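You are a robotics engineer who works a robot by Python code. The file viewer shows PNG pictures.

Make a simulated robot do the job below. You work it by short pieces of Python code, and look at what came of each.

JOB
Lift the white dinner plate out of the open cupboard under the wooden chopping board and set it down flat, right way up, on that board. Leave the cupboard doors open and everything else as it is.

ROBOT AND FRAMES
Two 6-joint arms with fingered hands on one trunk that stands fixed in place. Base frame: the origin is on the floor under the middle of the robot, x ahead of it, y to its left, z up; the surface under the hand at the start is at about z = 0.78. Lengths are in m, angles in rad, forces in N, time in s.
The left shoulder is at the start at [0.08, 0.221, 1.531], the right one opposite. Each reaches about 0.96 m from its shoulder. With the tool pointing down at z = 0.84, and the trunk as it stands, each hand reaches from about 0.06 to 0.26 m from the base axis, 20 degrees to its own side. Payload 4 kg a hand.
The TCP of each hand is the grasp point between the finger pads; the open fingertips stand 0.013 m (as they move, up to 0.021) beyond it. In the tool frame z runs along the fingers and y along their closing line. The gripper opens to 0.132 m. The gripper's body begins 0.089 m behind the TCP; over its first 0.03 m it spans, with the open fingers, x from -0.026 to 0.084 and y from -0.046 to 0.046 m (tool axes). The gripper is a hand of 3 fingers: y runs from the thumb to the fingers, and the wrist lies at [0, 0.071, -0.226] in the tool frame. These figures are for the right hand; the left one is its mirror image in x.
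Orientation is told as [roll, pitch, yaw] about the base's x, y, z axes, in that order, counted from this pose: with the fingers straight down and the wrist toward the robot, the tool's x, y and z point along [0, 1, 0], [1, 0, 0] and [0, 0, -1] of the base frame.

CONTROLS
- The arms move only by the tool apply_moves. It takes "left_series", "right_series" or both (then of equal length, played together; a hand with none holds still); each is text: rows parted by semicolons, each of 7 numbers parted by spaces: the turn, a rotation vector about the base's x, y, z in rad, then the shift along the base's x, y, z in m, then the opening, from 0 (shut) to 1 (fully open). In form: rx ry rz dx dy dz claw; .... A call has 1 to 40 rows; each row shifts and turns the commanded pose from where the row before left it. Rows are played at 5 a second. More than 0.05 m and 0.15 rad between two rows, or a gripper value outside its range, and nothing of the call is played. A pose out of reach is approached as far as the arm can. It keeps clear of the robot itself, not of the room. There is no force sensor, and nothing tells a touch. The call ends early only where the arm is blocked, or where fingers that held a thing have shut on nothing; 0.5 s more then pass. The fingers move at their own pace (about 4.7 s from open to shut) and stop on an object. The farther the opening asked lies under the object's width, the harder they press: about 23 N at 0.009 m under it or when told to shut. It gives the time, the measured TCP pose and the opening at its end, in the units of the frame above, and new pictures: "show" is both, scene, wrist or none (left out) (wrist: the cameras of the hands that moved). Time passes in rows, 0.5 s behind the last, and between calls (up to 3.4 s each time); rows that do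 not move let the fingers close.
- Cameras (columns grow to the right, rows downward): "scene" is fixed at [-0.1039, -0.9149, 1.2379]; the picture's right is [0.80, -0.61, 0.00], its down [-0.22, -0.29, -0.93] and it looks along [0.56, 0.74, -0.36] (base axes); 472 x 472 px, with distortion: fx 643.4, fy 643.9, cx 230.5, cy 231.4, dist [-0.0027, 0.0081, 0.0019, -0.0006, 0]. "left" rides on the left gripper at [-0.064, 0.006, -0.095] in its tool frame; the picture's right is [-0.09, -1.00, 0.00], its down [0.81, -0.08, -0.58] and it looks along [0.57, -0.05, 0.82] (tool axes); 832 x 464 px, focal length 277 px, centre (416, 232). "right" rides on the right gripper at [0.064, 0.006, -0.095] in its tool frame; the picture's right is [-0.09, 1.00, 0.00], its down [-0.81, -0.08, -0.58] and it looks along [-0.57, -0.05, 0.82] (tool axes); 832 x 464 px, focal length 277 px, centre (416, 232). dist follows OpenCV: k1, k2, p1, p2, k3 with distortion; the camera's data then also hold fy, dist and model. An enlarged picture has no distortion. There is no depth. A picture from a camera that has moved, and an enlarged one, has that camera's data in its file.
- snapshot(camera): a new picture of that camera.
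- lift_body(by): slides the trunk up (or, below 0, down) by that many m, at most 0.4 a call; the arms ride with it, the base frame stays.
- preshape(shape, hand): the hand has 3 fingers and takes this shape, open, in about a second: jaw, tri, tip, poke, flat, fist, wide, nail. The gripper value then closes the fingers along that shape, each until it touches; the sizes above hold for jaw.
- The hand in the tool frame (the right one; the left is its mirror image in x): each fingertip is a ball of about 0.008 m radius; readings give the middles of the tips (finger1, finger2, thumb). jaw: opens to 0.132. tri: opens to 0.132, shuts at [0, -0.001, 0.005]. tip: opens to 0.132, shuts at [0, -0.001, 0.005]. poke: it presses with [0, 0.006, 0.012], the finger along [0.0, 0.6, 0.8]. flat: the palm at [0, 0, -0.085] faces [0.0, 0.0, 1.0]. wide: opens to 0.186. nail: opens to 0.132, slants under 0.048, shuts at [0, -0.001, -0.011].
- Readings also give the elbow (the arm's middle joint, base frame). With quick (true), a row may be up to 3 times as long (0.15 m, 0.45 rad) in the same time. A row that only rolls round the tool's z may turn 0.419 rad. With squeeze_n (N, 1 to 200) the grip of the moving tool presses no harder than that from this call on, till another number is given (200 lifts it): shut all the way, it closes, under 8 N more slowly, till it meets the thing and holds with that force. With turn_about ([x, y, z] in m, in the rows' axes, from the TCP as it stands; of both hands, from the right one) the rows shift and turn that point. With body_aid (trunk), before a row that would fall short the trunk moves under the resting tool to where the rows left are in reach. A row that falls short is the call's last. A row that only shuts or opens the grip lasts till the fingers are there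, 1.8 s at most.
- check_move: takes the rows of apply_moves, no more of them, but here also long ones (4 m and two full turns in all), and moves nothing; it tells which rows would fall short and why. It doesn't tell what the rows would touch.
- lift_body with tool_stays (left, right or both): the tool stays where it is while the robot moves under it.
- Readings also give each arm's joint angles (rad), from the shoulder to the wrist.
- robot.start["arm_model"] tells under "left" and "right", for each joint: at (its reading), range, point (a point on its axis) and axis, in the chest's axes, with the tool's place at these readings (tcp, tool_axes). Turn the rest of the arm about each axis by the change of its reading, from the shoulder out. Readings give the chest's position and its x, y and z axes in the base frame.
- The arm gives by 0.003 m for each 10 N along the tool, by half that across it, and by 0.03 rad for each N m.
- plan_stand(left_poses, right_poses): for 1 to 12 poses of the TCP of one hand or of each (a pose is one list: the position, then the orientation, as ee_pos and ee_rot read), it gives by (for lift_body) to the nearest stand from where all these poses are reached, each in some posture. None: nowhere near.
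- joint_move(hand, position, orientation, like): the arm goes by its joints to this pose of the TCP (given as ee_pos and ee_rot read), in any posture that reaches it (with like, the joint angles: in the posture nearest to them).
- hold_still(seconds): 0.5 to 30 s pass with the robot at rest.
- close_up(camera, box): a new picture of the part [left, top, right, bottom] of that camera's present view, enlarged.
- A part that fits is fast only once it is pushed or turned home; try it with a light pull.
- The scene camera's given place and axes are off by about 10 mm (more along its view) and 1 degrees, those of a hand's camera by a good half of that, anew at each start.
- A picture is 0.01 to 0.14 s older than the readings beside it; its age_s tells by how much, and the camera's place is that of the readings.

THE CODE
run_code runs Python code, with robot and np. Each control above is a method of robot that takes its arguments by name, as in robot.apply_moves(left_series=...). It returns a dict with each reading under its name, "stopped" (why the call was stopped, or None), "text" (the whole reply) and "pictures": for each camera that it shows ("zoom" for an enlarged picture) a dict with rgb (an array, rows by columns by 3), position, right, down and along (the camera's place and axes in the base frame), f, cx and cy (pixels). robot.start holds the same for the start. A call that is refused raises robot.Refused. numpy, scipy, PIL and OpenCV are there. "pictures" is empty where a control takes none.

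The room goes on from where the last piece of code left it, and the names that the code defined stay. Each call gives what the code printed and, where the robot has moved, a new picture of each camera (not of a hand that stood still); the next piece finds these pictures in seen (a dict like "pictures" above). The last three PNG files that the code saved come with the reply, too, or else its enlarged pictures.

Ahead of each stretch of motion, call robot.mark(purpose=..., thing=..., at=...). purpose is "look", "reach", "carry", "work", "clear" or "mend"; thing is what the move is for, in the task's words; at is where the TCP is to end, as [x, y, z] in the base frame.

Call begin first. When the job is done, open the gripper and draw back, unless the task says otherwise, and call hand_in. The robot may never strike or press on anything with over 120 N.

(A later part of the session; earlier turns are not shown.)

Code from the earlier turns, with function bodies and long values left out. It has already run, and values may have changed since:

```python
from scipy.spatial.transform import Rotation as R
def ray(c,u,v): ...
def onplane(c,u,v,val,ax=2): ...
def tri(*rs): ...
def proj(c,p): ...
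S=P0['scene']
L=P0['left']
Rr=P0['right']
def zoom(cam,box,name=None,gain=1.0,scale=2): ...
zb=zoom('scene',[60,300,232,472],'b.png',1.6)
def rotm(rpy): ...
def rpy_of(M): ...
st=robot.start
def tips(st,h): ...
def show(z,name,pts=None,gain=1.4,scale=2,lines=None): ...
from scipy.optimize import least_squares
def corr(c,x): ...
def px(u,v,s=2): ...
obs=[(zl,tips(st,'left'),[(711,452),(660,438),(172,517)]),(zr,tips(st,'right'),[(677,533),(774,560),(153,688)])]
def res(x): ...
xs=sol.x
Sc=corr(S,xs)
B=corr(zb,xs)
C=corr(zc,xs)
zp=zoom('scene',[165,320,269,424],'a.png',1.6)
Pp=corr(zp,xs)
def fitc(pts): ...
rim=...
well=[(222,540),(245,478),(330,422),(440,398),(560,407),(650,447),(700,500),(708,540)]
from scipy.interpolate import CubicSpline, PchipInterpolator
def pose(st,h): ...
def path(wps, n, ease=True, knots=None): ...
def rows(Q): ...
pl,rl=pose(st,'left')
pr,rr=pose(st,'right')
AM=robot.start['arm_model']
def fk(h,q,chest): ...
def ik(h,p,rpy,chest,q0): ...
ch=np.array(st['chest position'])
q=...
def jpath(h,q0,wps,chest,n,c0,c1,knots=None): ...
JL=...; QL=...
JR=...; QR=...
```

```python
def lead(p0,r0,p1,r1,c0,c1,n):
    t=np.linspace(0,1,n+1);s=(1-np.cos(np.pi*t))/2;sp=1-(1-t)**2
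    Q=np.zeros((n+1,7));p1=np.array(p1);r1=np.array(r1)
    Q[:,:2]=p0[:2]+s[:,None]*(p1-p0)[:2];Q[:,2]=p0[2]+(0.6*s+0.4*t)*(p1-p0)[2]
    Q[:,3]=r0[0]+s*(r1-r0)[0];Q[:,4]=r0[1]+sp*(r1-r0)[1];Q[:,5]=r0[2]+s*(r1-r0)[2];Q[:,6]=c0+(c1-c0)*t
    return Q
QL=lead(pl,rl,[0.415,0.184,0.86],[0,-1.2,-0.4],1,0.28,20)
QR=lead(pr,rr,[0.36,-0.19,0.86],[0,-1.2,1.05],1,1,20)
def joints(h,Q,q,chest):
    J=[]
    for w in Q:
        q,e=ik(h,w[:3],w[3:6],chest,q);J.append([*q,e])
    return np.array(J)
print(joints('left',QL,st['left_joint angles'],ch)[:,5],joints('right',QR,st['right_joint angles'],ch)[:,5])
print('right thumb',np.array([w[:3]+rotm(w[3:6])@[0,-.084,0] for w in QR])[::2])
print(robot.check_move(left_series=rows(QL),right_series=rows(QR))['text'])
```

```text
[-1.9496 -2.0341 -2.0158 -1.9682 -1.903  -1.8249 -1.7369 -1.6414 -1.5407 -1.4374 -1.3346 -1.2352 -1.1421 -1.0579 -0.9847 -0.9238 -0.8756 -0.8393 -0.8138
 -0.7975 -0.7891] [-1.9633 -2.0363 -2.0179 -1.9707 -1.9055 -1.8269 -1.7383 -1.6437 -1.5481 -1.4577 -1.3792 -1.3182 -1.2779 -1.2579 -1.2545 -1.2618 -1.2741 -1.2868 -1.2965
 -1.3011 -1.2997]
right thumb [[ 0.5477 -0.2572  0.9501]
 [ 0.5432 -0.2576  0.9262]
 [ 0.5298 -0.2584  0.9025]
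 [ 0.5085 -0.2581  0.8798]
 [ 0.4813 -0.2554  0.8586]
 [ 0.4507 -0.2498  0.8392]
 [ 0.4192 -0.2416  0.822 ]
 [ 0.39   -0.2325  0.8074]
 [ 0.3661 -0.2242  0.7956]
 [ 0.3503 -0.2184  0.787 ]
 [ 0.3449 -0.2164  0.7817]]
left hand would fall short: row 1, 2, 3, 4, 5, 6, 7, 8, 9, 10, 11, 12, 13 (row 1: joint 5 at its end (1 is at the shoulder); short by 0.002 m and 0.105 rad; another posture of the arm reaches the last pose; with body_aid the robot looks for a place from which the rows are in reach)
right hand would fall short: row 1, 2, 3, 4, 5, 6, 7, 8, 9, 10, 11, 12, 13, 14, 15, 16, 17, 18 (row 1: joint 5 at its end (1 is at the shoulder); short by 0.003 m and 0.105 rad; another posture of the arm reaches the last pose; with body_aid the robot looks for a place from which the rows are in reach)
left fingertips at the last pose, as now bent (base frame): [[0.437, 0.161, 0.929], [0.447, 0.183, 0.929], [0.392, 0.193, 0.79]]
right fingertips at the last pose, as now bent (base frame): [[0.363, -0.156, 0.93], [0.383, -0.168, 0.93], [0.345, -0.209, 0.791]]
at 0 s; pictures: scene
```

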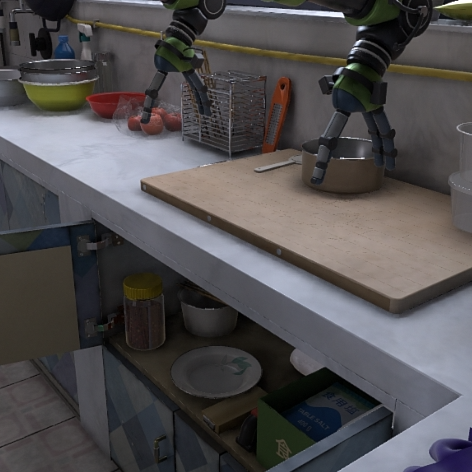

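```python
def lead(p0,r0,p1,r1,c0,c1,n,dz0=0.03):
    t=np.linspace(0,1,n+1);s=(1-np.cos(np.pi*t))/2;sp=1-(1-t)**2
    sp=sp*(1-0.6*np.exp(-t/0.08))
    Q=np.zeros((n+1,7));p1=np.array(p1);r1=np.array(r1)
    Q[:,:2]=p0[:2]+s[:,None]*(p1-p0)[:2];Q[:,2]=p0[2]-dz0*np.tanh(sp/0.17)+s**1.5*((p1-p0)[2]+dz0)
    Q[:,3]=r0[0]+s*(r1-r0)[0];Q[:,4]=r0[1]+sp*(r1-r0)[1];Q[:,5]=r0[2]+s*(r1-r0)[2];Q[:,6]=c0+(c1-c0)*t
    return Q
QL=lead(pl,rl,[0.415,0.184,0.86],[0,-1.2,-0.4],1,0.28,20)
QR=lead(pr,rr,[0.36,-0.19,0.86],[0,-1.2,1.05],1,1,20,0.035)
print(joints('left',QL,st['left_joint angles'],ch)[:,5],joints('right',QR,st['right_joint angles'],ch)[:,5])
print('right thumb',np.array([w[:3]+rotm(w[3:6])@[0,-.084,0] for w in QR])[::2])
print(robot.check_move(left_series=rows(QL),right_series=rows(QR))['text'])
```

```text
[-1.9496 -1.9876 -1.9675 -1.9237 -1.8635 -1.79   -1.7063 -1.6149 -1.5181 -1.4184 -1.3183 -1.2209 -1.129  -1.0456 -0.9729 -0.9125 -0.8651 -0.8302 -0.8067
 -0.7934 -0.7891] [-1.9633 -1.9831 -1.9576 -1.9126 -1.852  -1.7779 -1.694  -1.6041 -1.5134 -1.4275 -1.3531 -1.2956 -1.2583 -1.2406 -1.2391 -1.2481 -1.2621 -1.2768 -1.289
 -1.297  -1.2997]
right thumb [[ 0.5477 -0.2572  0.9501]
 [ 0.5426 -0.2577  0.9086]
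 [ 0.5291 -0.2585  0.8811]
 [ 0.5081 -0.2582  0.8624]
 [ 0.4812 -0.2555  0.8457]
 [ 0.4506 -0.2498  0.8298]
 [ 0.4192 -0.2416  0.8149]
 [ 0.39   -0.2325  0.8015]
 [ 0.3661 -0.2242  0.7909]
 [ 0.3503 -0.2184  0.7841]
 [ 0.3449 -0.2164  0.7817]]
every row is in reach
left fingertips at the last pose, as now bent (base frame): [[0.437, 0.161, 0.929], [0.447, 0.183, 0.929], [0.392, 0.193, 0.79]]
right fingertips at the last pose, as now bent (base frame): [[0.363, -0.156, 0.93], [0.383, -0.168, 0.93], [0.346, -0.209, 0.791]]
at 0 s; pictures: scene
```

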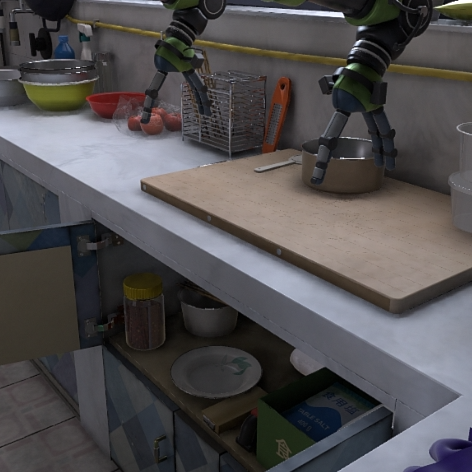

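```python
robot.mark(purpose='reach',thing='white dinner plate',at=[0.415,0.184,0.46])
st=robot.apply_moves(left_series=rows(QL),right_series=rows(QR))
print(st['text'])
```

```text
clock: 4.7
left_ee_pos: [0.4127, 0.1846, 0.8614]
left_ee_rot: [-0.009, -1.202, -0.388]
left_gripper_width: 0.0348
left_shape: jaw
left_fingertips: [[-0.0116, 0.0245, 0.0052], [0.0111, 0.0251, 0.0052], [-0.0002, -0.0255, 0.0034]]
left_joint angles: [0.215, -0.463, 0.0, 1.63, 0.407, -0.787, -0.845]
left_elbow: [-0.0493, 0.1917, 1.1779]
right_ee_pos: [0.3578, -0.1895, 0.8623]
right_ee_rot: [0.004, -1.2, 1.043]
right_gripper_width: 0.132
right_shape: jaw
right_fingertips: [[0.0117, 0.0731, 0.0058], [-0.0121, 0.0739, 0.0055], [0.0006, -0.0755, 0.0044]]
right_joint angles: [0.607, -0.323, 0.0, 1.545, 0.52, -1.307, -1.815]
right_elbow: [0.0095, -0.1748, 1.1619]
left joints allow a turn about the tool's z of: [2.094, -0.175]
right joints allow a turn about the tool's z of: [1.222, -0.873]
trunk travel left (down, up): [-0.783, 0.057]
chest position: [-0.0007, -0.001, 1.53]
chest axes: [[1.0, 0.0, -0.0005], [0.0, 1.0, 0.0001], [0.0005, -0.0001, 1.0]]
at 5 s; pictures: scene, right, left
```

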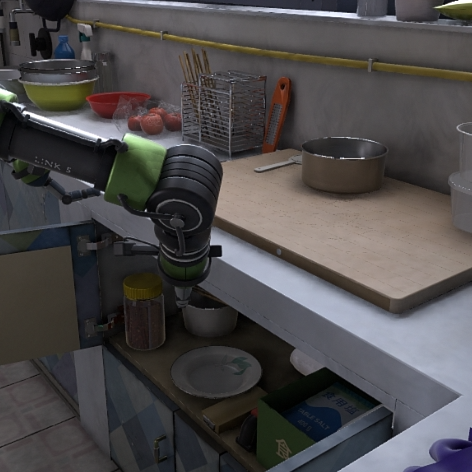

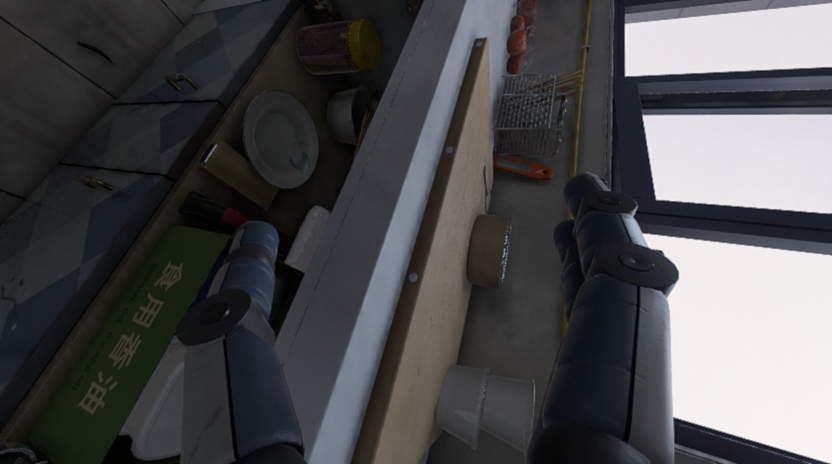

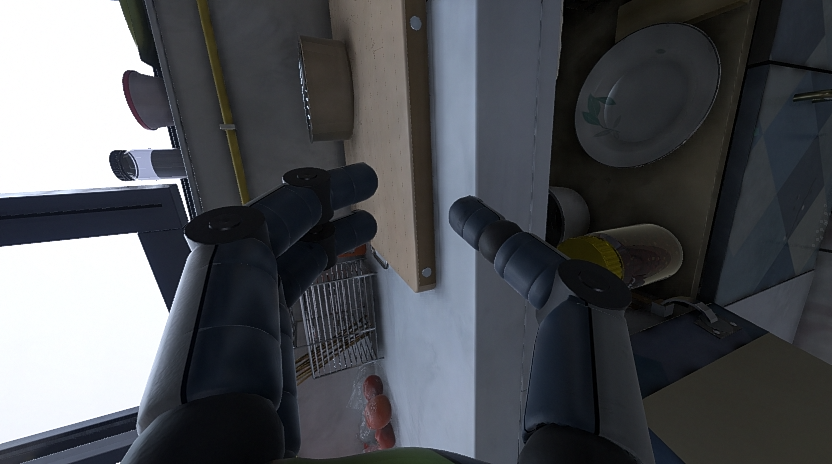

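```python
P1=dict(seen)
print('door inner top',onplane(C,*px(860,622),0.70),onplane(C,*px(305,944),0.70))
ch=np.array(st['chest position'])
pts=fk('right',st['right_joint angles'],ch)[2];print(pts[[3,5,6]],proj(Sc,pts[[5,6]]))
ax=np.cross(pts[5]-pts[4],pts[6]-pts[5]);ax/=np.linalg.norm(ax);print(ax,[ (k,proj(Sc,pts[5]+k*ax)) for k in(-.08,-.06,-.04,.04,.06,.08)])
l1=zoom('left',[560,10,740,190],'a.png',1.6)
r1=zoom('right',[215,75,345,205],'b.png',1.6)
print(l1['rgb'].shape,r1['rgb'].shape)
```

```text
door inner top [ 0.4888 -0.4637  0.7   ] [ 0.2837 -0.4648  0.7   ]
[[ 0.0052 -0.1744  1.1625]
 [ 0.2584 -0.3503  1.0099]
 [ 0.2752 -0.3212  0.9486]] [[183.1386 194.9122]
 [182.9526 235.6013]]
[0.6346 0.6159 0.4668] [(-0.08, array([[168.9142, 253.1735]])), (-0.06, array([[172.6766, 237.7632]])), (-0.04, array([[176.2963, 222.9376]])), (0.04, array([[189.4983, 168.8635]])), (0.06, array([[192.5129, 156.5161]])), (0.08, array([[195.4248, 144.5894]]))]
(464, 832, 3) (464, 832, 3)
at 5 s; pictures: a.png, b.png
```

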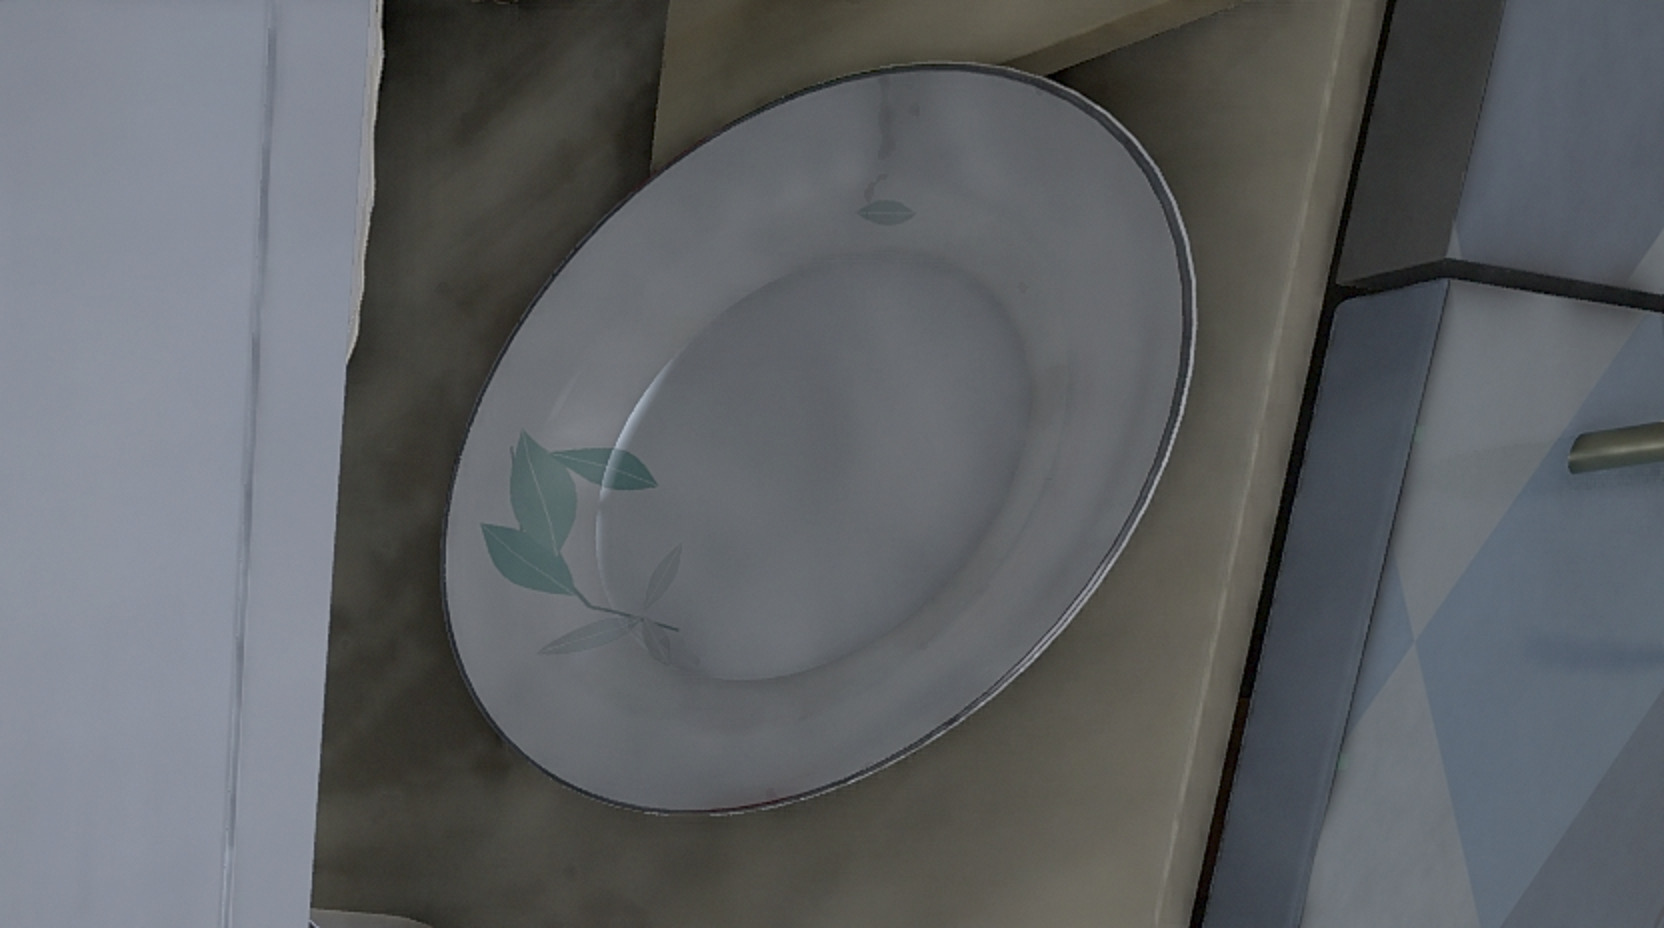

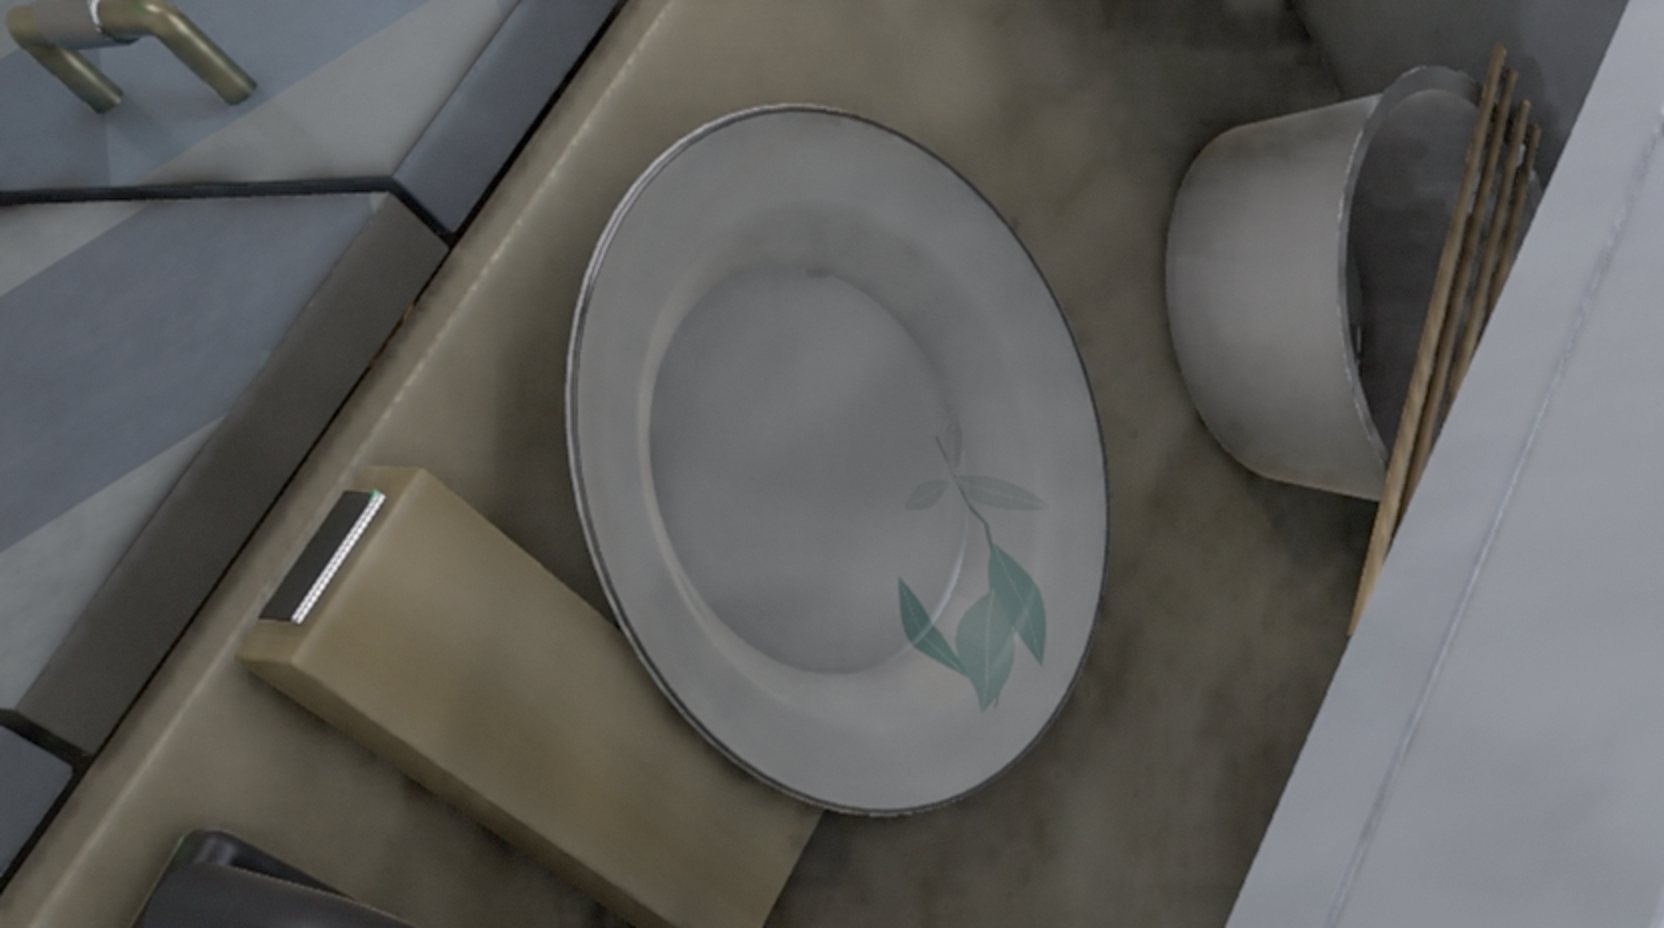

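```python
F={'A':[(753,349),(481,524),(1043,666)],'B':[(790,420),(523,429),(984,712)],'C':[(610,490),(658,486),(900,577)],'pale':[(563,308),(538,654),(1047,506)],'stem':[(456,421),(679,630),(936,436)],'Abase':[(600,386),(574,592),(992,545)],'Cbase':[(742,433),(552,453),(965,675)]}
for k,v in F.items(): print(k,tri(ray(Pp,*px(*v[0])),ray(l1,*px(*v[1])),ray(r1,*px(*v[2]))))
print('door corner',tri(ray(B,*px(620,614)),ray(l1,*px(1448,281)),ray(r1,*px(392,177))))
print('stop corner',tri(ray(Pp,*px(332,822)),ray(r1,*px(421,469))))
print('stop bottom',tri(ray(B,*px(868,736)),ray(r1,*px(240,662))))
print('rivet L',tri(ray(Sc,144.5,186.5),ray(P1['left'],426,272),ray(P1['right'],479,42.5)))
print('rivet M',tri(ray(Sc,209,217.5),ray(P1['left'],416,23),ray(P1['right'],449,149.5)))
print('rivet R',tri(ray(Sc,279,251.5),ray(P1['right'],412.5,277.5)))
```

```text
A (array([0.7065, 0.0811, 0.4041]), [np.float64(0.006656481364098609), np.float64(0.004090568148765333), np.float64(0.0028771014782995497)])
B (array([0.6948, 0.0525, 0.4027]), [np.float64(0.0061861916752082155), np.float64(0.0038471987179958546), np.float64(0.0024486213138386554)])
C (array([0.6583, 0.0777, 0.3834]), [np.float64(0.006804639417072101), np.float64(0.003959611203123228), np.float64(0.0029617583933729094)])
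pale (array([0.6816, 0.1283, 0.4012]), [np.float64(0.0064174279080548135), np.float64(0.0042108577095012634), np.float64(0.0026629772802682916)])
stem (array([0.6453, 0.1249, 0.3837]), [np.float64(0.007035419813699002), np.float64(0.00413054641295944), np.float64(0.0031116286673907845)])
Abase (array([0.6785, 0.1082, 0.39  ]), [np.float64(0.006884041488353199), np.float64(0.004497144255490288), np.float64(0.002625971845787629)])
Cbase (array([0.6871, 0.0615, 0.3968]), [np.float64(0.006239920735156072), np.float64(0.004188770406763168), np.float64(0.0023707707559514663)])
door corner (array([0.4929, 0.0665, 0.3633]), [np.float64(0.008334948125723855), np.float64(0.004134954983464423), np.float64(0.004210542060113083)])
stop corner (array([ 0.5155, -0.0049,  0.3976]), [np.float64(0.005646072225818733), np.float64(0.005646072225818772)])
stop bottom (array([ 0.5157, -0.0632,  0.3774]), [np.float64(0.006601559106230584), np.float64(0.006601559106230545)])
rivet L (array([0.5673, 0.2752, 0.7918]), [np.float64(0.005143156705046539), np.float64(0.0016668099533194134), np.float64(0.005432506204696878)])
rivet M (array([0.5706, 0.0384, 0.7905]), [np.float64(0.004255853803719553), np.float64(0.0012713642990634989), np.float64(0.00486615311270175)])
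rivet R (array([ 0.5683, -0.1622,  0.7907]), [np.float64(0.002018635342657327), np.float64(0.0020186353426573014)])
at 5 s; pictures: none, as the robot has not moved
```

```python
st1=st
robot.mark(purpose='reach',thing='white dinner plate',at=[0.413,0.185,0.461])
st=robot.lift_body(by=-0.4)
print(st['text'])
```

```text
clock: 10.2
left_ee_pos: [0.4134, 0.1834, 0.4616]
left_ee_rot: [-0.01, -1.202, -0.388]
left_gripper_width: 0.037
left_shape: jaw
left_fingertips: [[-0.012, 0.0254, 0.0049], [0.0123, 0.0258, 0.0056], [-0.0001, -0.028, 0.0035]]
left_joint angles: [0.215, -0.464, 0.0, 1.634, 0.405, -0.789, -0.841]
left_elbow: [-0.0515, 0.1905, 0.7782]
right_ee_pos: [0.3588, -0.1893, 0.4625]
right_ee_rot: [0.006, -1.2, 1.043]
right_gripper_width: 0.132
right_shape: jaw
right_fingertips: [[0.0117, 0.0731, 0.0058], [-0.0121, 0.0739, 0.0055], [0.0006, -0.0755, 0.0044]]
right_joint angles: [0.606, -0.323, 0.0, 1.545, 0.52, -1.307, -1.813]
right_elbow: [0.011, -0.1755, 0.7643]
trunk travel left (down, up): [-0.383, 0.457]
chest position: [-0.0002, -0.0011, 1.1299]
chest axes: [[1.0, 0.0, -0.0005], [0.0, 1.0, 0.0001], [0.0005, -0.0001, 1.0]]
at 10 s; pictures: scene, right, left
```

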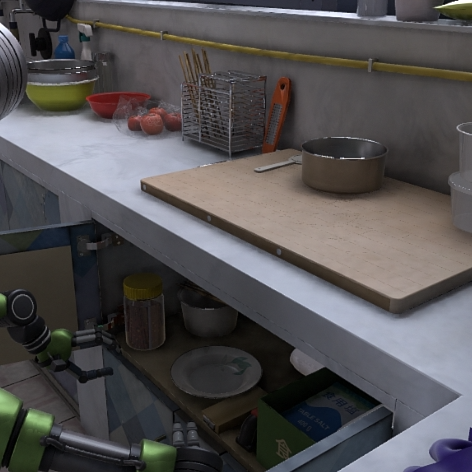

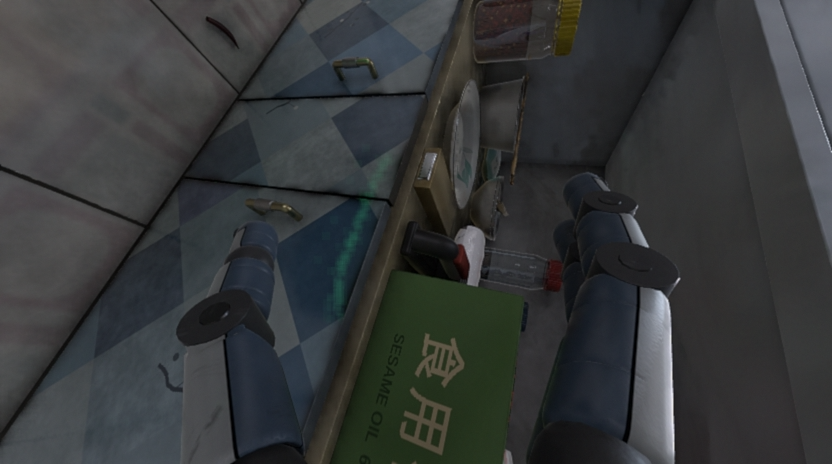

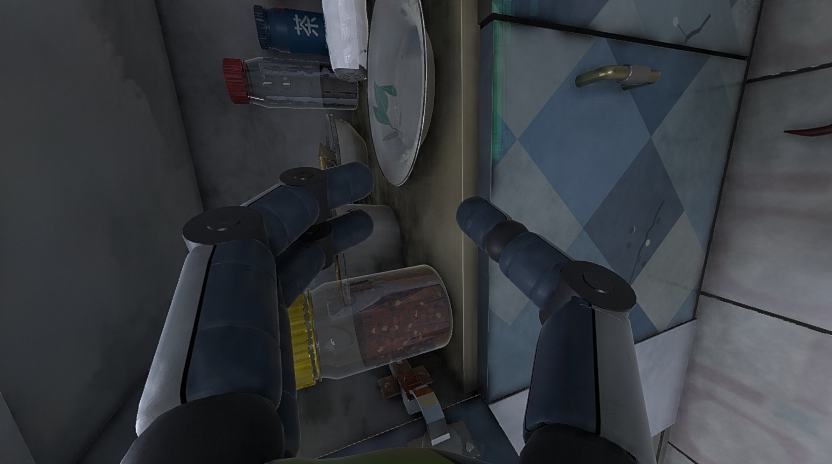

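```python
st2=st;P2=dict(seen)
l2=zoom('left',[330,0,530,195],'a.png',1.7)
r2=zoom('right',[380,70,520,220],'b.png',1.7)
s2=zoom('scene',[20,300,130,410],'c.png',1.7)
```

```text
at 10 s; pictures: a.png, b.png, c.png
```

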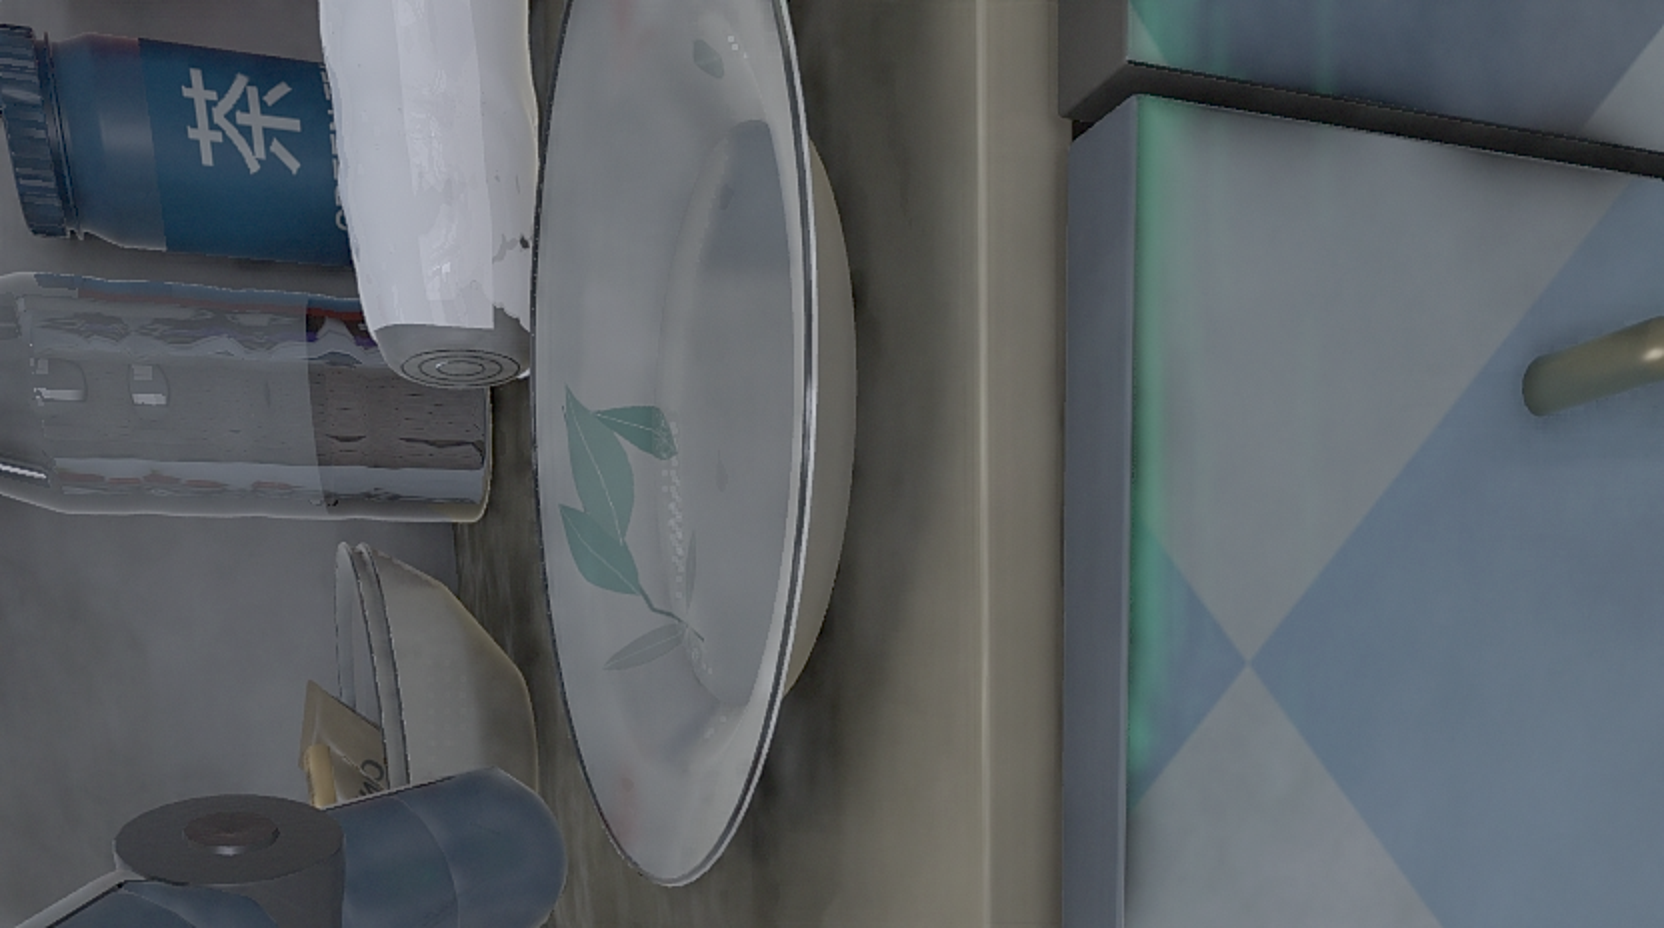

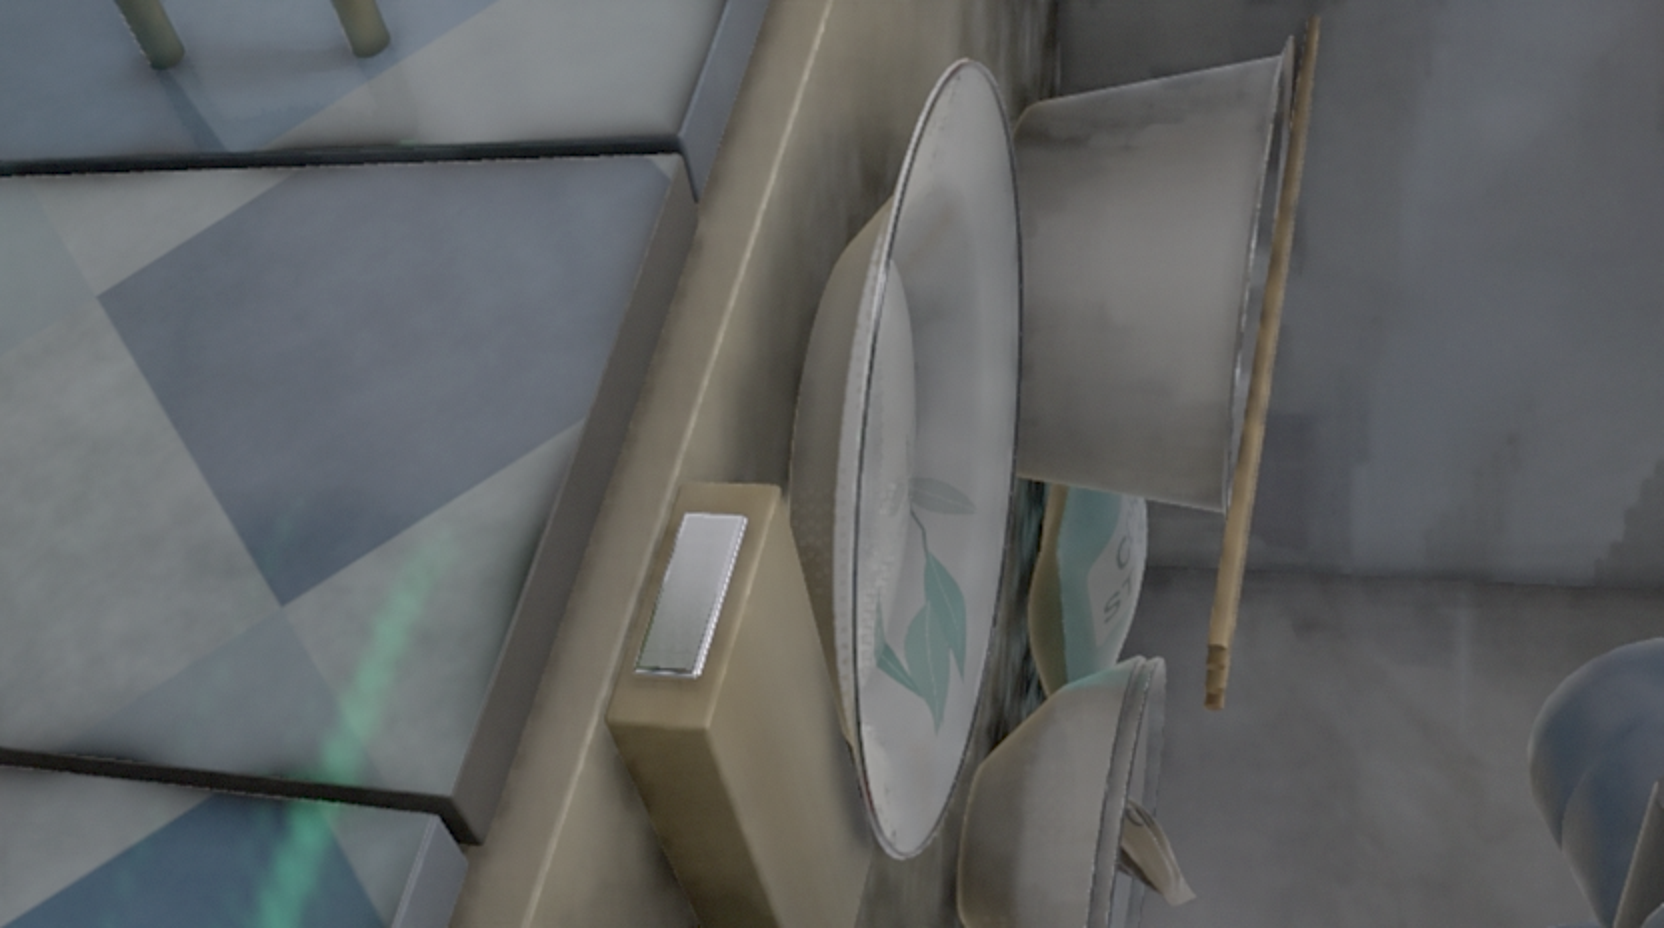

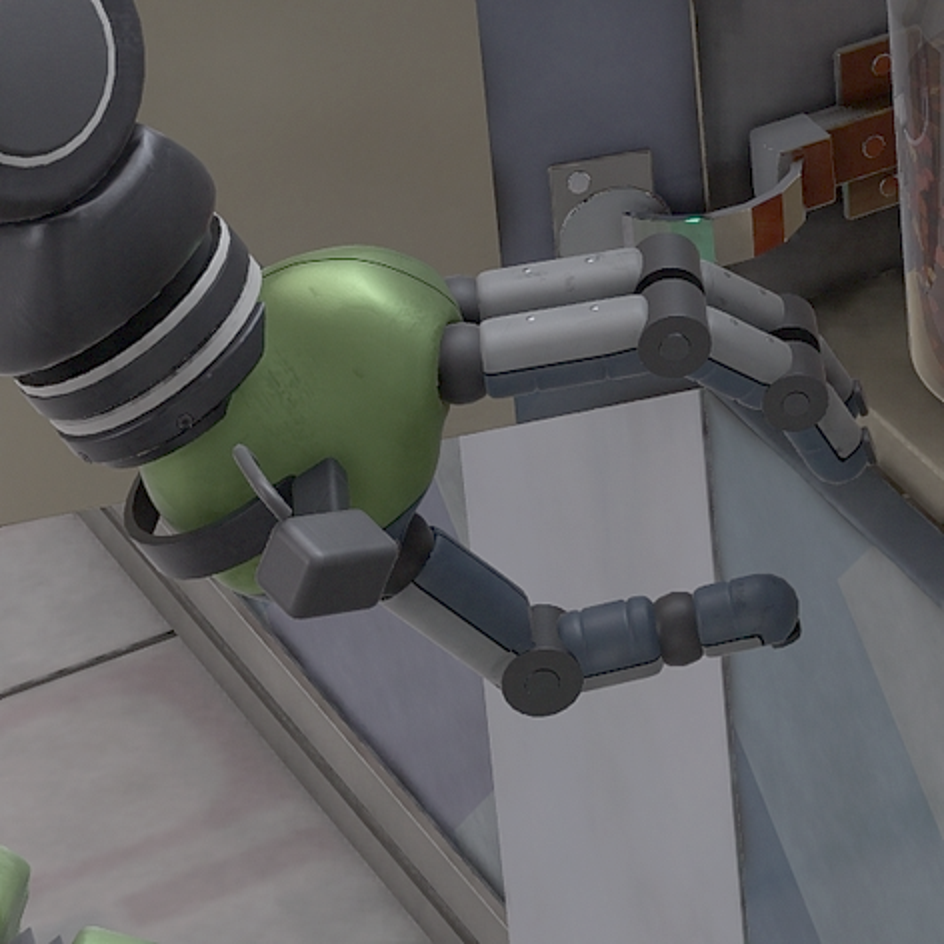

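```python
def hc(c,x):
    c=dict(c);M=np.array([c['right'],c['down'],c['along']]).T
    M2=M@R.from_rotvec(x[:3]).as_matrix()
    c['position']=np.array(c['position'])+M@x[3:6]
    c['right'],c['down'],c['along']=M2.T;return c
def cc(kind,c,x): return corr(c,x[:6]) if kind=='s' else hc(c,x[6:12] if kind=='l' else x[12:18])
O={}
def add(k,kind,c,uv,s=2,sig=0.0005): O.setdefault(k,[]).append((kind,c,px(*uv,s),sig))
for k,v in F.items():
    add(k,'s',zp,v[0]);add(k,'l',l1,v[1]);add(k,'r',r1,v[2])
for k,uv in dict(A=(560,506),B=(567,385),pale=(603,669),stem=(704,641),Abase=(640,594),Cbase=(594,412),dc=(1138,94),mc=(1129,61),dia=(1247,662)).items(): add(k,'l',l2,uv)
for k,uv in dict(A=(961,684),B=(938,731),pale=(975,511),Abase=(927,553),dc=(678,135),mc=(680,153),stl=(779,486),sb=(607,720),mr=(452,795)).items(): add(k,'r',r2,uv)
for k,uv in dict(dc=(1448,281),mc=(1450,260),dia=(1415,640)).items(): add(k,'l',l1,uv)
for k,uv in dict(dc=(392,177),mc=(385,193),mr=(15,708),stl=(421,469),sb=(240,662)).items(): add(k,'r',r1,uv)
for k,uv in dict(dc=(620,614),mc=(628,617),mr=(876,846),dia=(513,562),sb=(868,736)).items(): add(k,'s',zb,uv)
add('stl','s',zp,(332,822))
for k,a,b,c in (('rL',(145,187),(426.5,272.5),(479.5,43)),('rM',(209.5,218),(416.5,23.5),(449.5,150))):
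    add(k,'s',S,a,1,.0015);add(k,'l',P1['left'],b,1,.001);add(k,'r',P1['right'],c,1,.0015)
add('bl','s',S,(141.5,180.5),1,.004);add('bl','l',L,(478,189),1,.004);add('br','s',S,(396,300),1,.004);add('br','r',Rr,(381,266),1,.004)
known=[]
for z,P,uv in obs:
    for p,a in zip(P,uv): known.append(('s',z,px(*a),p,.001))
T2=tips(st2,'left')
known+=[('s',s2,px(836,455),T2[0],.001),('s',s2,px(768,606),T2[2],.001)]
for p,a in zip(T2,[(354,182),(357,226),(475,215)]): known.append(('l',P2['left'],a,p,.001))
for p,a in zip(tips(robot.start,'left'),[(473,343),(508,435),(1155,452)]): known.append(('l',L,px(*a),p,.001))
for p,a in zip(tips(robot.start,'right'),[(586,194),(570,236),(256,242)]): known.append(('r',Rr,a,p,.001))
def ba():
    keys=list(O)
    def rr_(kind,c,uv,p,sig,x):
        o,d=ray(cc(kind,c,x),*uv);return np.cross(p-o,d)/sig
    def f(x):
        r=[]
        for i,k in enumerate(keys):
            for kind,c,uv,sig in O[k]: r+=list(rr_(kind,c,uv,x[18+3*i:21+3*i],sig,x))
        for kind,c,uv,p,sig in known: r+=list(rr_(kind,c,uv,p,sig,x))
        r+=list(x[:3]/.015)+list(x[3:6]/.01)+list(x[6:9]/.01)+list(x[9:12]/.005)+list(x[12:15]/.01)+list(x[15:18]/.005)
        return np.array(r)
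    x0=np.r_[xs,np.zeros(12),np.concatenate([tri(*[ray(cc(a,b,np.r_[xs,np.zeros(12)]),*c) for a,b,c,_ in O[k]])[0] for k in keys])]
    s=least_squares(f,x0,loss='soft_l1');print('rms',np.sqrt(np.mean(s.fun**2)),np.abs(s.fun).max());print(s.x[:18].reshape(3,6))
    return s.x[:18],{k:s.x[18+3*i:21+3*i] for i,k in enumerate(keys)}
X,PT=ba()
for k,v in PT.items(): print(k,v)
def fitring(views,x0):
    def f(x):
        r=[]
        for c,pts in views:
            th=np.linspace(0,2*np.pi,1441);ring=np.c_[x[0]+x[3]*np.cos(th),x[1]+x[3]*np.sin(th),np.full_like(th,x[2])]
            if len(x)>4: ring=(ring-x[:3])@R.from_rotvec([x[4],x[5],0]).as_matrix().T+x[:3]
            uv=proj(c,ring);dist=np.linalg.norm(x[:3]-c['position'])
            for a in pts:
                a=np.array(px(*a));i=min(np.argmin(np.linalg.norm(uv-a,axis=1)),1439);t=uv[i+1]-uv[i];t/=np.linalg.norm(t);e=a-uv[i]
                r.append((e[0]*t[1]-e[1]*t[0])*dist/c['f']*1000)
        return r
    s=least_squares(f,x0,diff_step=1e-4);return s.x,np.abs(s.fun).max()
rl1=[(445,570),(470,420),(560,268),(700,145),(940,66),(1100,115),(1187,310),(1135,520),(1000,685),(700,812),(510,745)]
rl2=[(533,350),(545,600),(590,820),(670,880),(740,790),(790,620),(807,350),(785,50),(560,40)]
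rr1=[(572,400),(620,215),(790,107),(960,178),(1106,500),(1060,703),(880,811),(700,726),(610,590)]
rr2=[(965,63),(1020,280),(1003,580),(950,800),(900,852),(858,700),(862,400),(905,170)]
print(fitring([(cc('s',zp,X),rim),(cc('l',l1,X),rl1),(cc('l',l2,X),rl2),(cc('r',r1,X),rr1),(cc('r',r2,X),rr2)],[0.62,0.097,0.40,0.103,0.001,0.001]))
# finger joints in the tool frame
def intool(c,uv,st,h,xt):
    M=rotm(st[h+'_ee_rot']);p=np.array(st[h+'_ee_pos']);o,d=ray(c,*uv);o=M.T@(o-p);d=M.T@d;return o+d*(xt-o[0])/d[0]
S2=cc('s',s2,X)
for n,uv,xt in (('f base',(462,365),-.012),('f pip',(674,347),-.023),('f dip',(796,403),-.022),('f tip',(836,455),-.012),('t base',(402,555),0),('t pip',(541,683),-.012),('t dip',(678,628),0),('t tip',(768,606),0)):
    print(n,intool(S2,px(*uv),st2,'left',xt))
M=rotm(st2['left_ee_rot']);p=np.array(st2['left_ee_pos']);L2=cc('l',P2['left'],X)
for n,a,b in (('f pip',(674,347),(222,224)),('f dip',(796,403),(302,175)),('t pip',(541,683),(598,284))):
    print(n,M.T@(tri(ray(S2,*px(*a)),ray(L2,*b))[0]-p))
```

```text
rms 0.5928248138832483 2.6622467431686725
[[-0.0123  0.0049  0.0049  0.0144  0.013  -0.0137]
 [-0.0057  0.0017 -0.0007  0.001   0.0023 -0.0056]
 [ 0.0016  0.005  -0.0027 -0.0004 -0.003  -0.0086]]
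A [0.7069 0.0845 0.4035]
B [0.6946 0.0558 0.4024]
C [0.6577 0.0806 0.3834]
pale [0.6813 0.1317 0.401 ]
stem [0.6446 0.1281 0.3835]
Abase [0.6783 0.1117 0.3897]
Cbase [0.6868 0.0645 0.3968]
dc [0.4909 0.0675 0.3647]
mc [0.4914 0.0628 0.3658]
dia [0.4898 0.1477 0.3411]
stl [ 0.5152 -0.0047  0.4   ]
sb [ 0.5157 -0.0631  0.3794]
mr [ 0.4933 -0.0961  0.3647]
rL [0.5658 0.2796 0.7923]
rM [0.5692 0.0401 0.7909]
bl [0.5675 0.2997 0.8042]
br [ 0.5762 -0.4026  0.8031]
(array([ 0.6173,  0.0859,  0.4079,  0.1008,  0.0059, -0.002 ]), np.float64(2.706420604318087))
f base [-0.012   0.0306 -0.0902]
f pip [-0.023   0.0523 -0.0456]
f dip [-0.022   0.0434 -0.0126]
f tip [-0.012   0.0261  0.0038]
t base [ 0.     -0.0301 -0.0869]
t pip [-0.012  -0.0509 -0.0468]
t dip [ 0.     -0.0363 -0.016 ]
t tip [-0.     -0.0256  0.0038]
f pip [-0.0202  0.0507 -0.0448]
f dip [-0.0195  0.0418 -0.0118]
t pip [-0.01   -0.0523 -0.0464]
at 10 s; pictures: none, as the robot has not moved
```

```python
V=[(cc('s',zp,X),rim),(cc('l',l1,X),rl1),(cc('l',l2,X),rl2),(cc('r',r1,X),rr1),(cc('r',r2,X),rr2)]
def ringpts(x,n=721):
    th=np.linspace(0,2*np.pi,n);ring=np.c_[x[3]*np.cos(th),x[3]*np.sin(th),0*th]
    if len(x)>4: ring=ring@R.from_rotvec([x[4],x[5],0]).as_matrix().T
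    return ring+np.array(x[:3])
def fitring(views,x0,rad=None):
    rays=[ray(c,*px(*a)) for c,pts in views for a in pts]
    o=np.array([r[0] for r in rays]);d=np.array([r[1] for r in rays]);x=np.array(x0,float);n=len(x)
    for it in range(3):
        ring=ringpts(x);th0=np.array([np.argmin(np.linalg.norm(np.cross(ring-a,b),axis=1)) for a,b in zip(o,d)])*2*np.pi/720
        def f(y):
            th=y[n:];r=rad or y[3];P=np.c_[r*np.cos(th),r*np.sin(th),0*th]
            if n>4:P=P@R.from_rotvec([y[4],y[5],0]).as_matrix().T
            return np.r_[np.cross(P+y[:3]-o,d).ravel()*1000,(y[3]-r)*1000]
        s=least_squares(f,np.r_[x,th0]);x=s.x[:n]
    return x,np.linalg.norm(s.fun[:-1].reshape(-1,3),axis=1).round(1)
PL,e=fitring(V,[0.617,0.086,0.408,0.101]);print(PL,e)
def fitline(views):
    rays=[ray(c,*px(*a)) for c,pts in views for a in pts]
    def f(x):
        p=np.array([x[0],0.1,x[1]]);u=np.array([x[2],1,0])
        return [np.dot(o-p,np.cross(u,d))/np.linalg.norm(np.cross(u,d))*1000 for o,d in rays]
    s=least_squares(f,[0.51,0.38,0]);return s.x,s.fun.round(1)
print('shelf edge',fitline([(V[2][0],[(980,5),(985,500),(987,900)]),(V[1][0],[(1348,5),(1262,400),(1160,900)]),(V[4][0],[(830,3),(700,400),(525,925)]),(V[3][0],[(668,3),(430,350),(35,920)])]))
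print('foot',fitring([(V[2][0],[(815,152),(845,240),(857,380),(845,530),(820,630),(795,685)]),(V[4][0],[(835,268),(808,340),(794,430),(790,510)])],[0.617,0.086,0.382,0.065]))
rings=[ringpts(PL),ringpts([PL[0],PL[1],0.38,0.062])]
show(V[2][0],'a.png',lines=rings,gain=1.7);show(V[4][0],'b.png',lines=rings,gain=1.7)
```

```text
[0.6174 0.0859 0.4079 0.101 ] [0.7 0.1 0.2 0.6 0.3 0.4 0.3 0.6 1.  0.7 0.4 0.1 0.1 0.1 0.1 0.4 0.8 0.2 0.1 0.7 0.3 0.  0.4 0.4 0.1 0.4 0.3 0.8 0.3 3.4 0.5 1.4 0.1 0.3 0.1 0.8 0.1 0.1 0.1
 1.2 1.  0.9 0.6 0.  0.2 0.2 0.1 0.7 0.2 0.5 0.1 1.2 0.9]
shelf edge (array([0.5131, 0.378 , 0.0009]), array([-0.1,  0.1, -0.1, -0.1, -0.3,  0.5, -0.5, -0.2,  0.7, -0. , -0.2,  0.1]))
foot (array([0.6187, 0.0859, 0.3804, 0.0625]), array([0.1, 0.3, 0.1, 0.1, 0.1, 0.2, 0.4, 0.3, 0.1, 0.3]))
at 10 s; pictures: a.png, b.png
```

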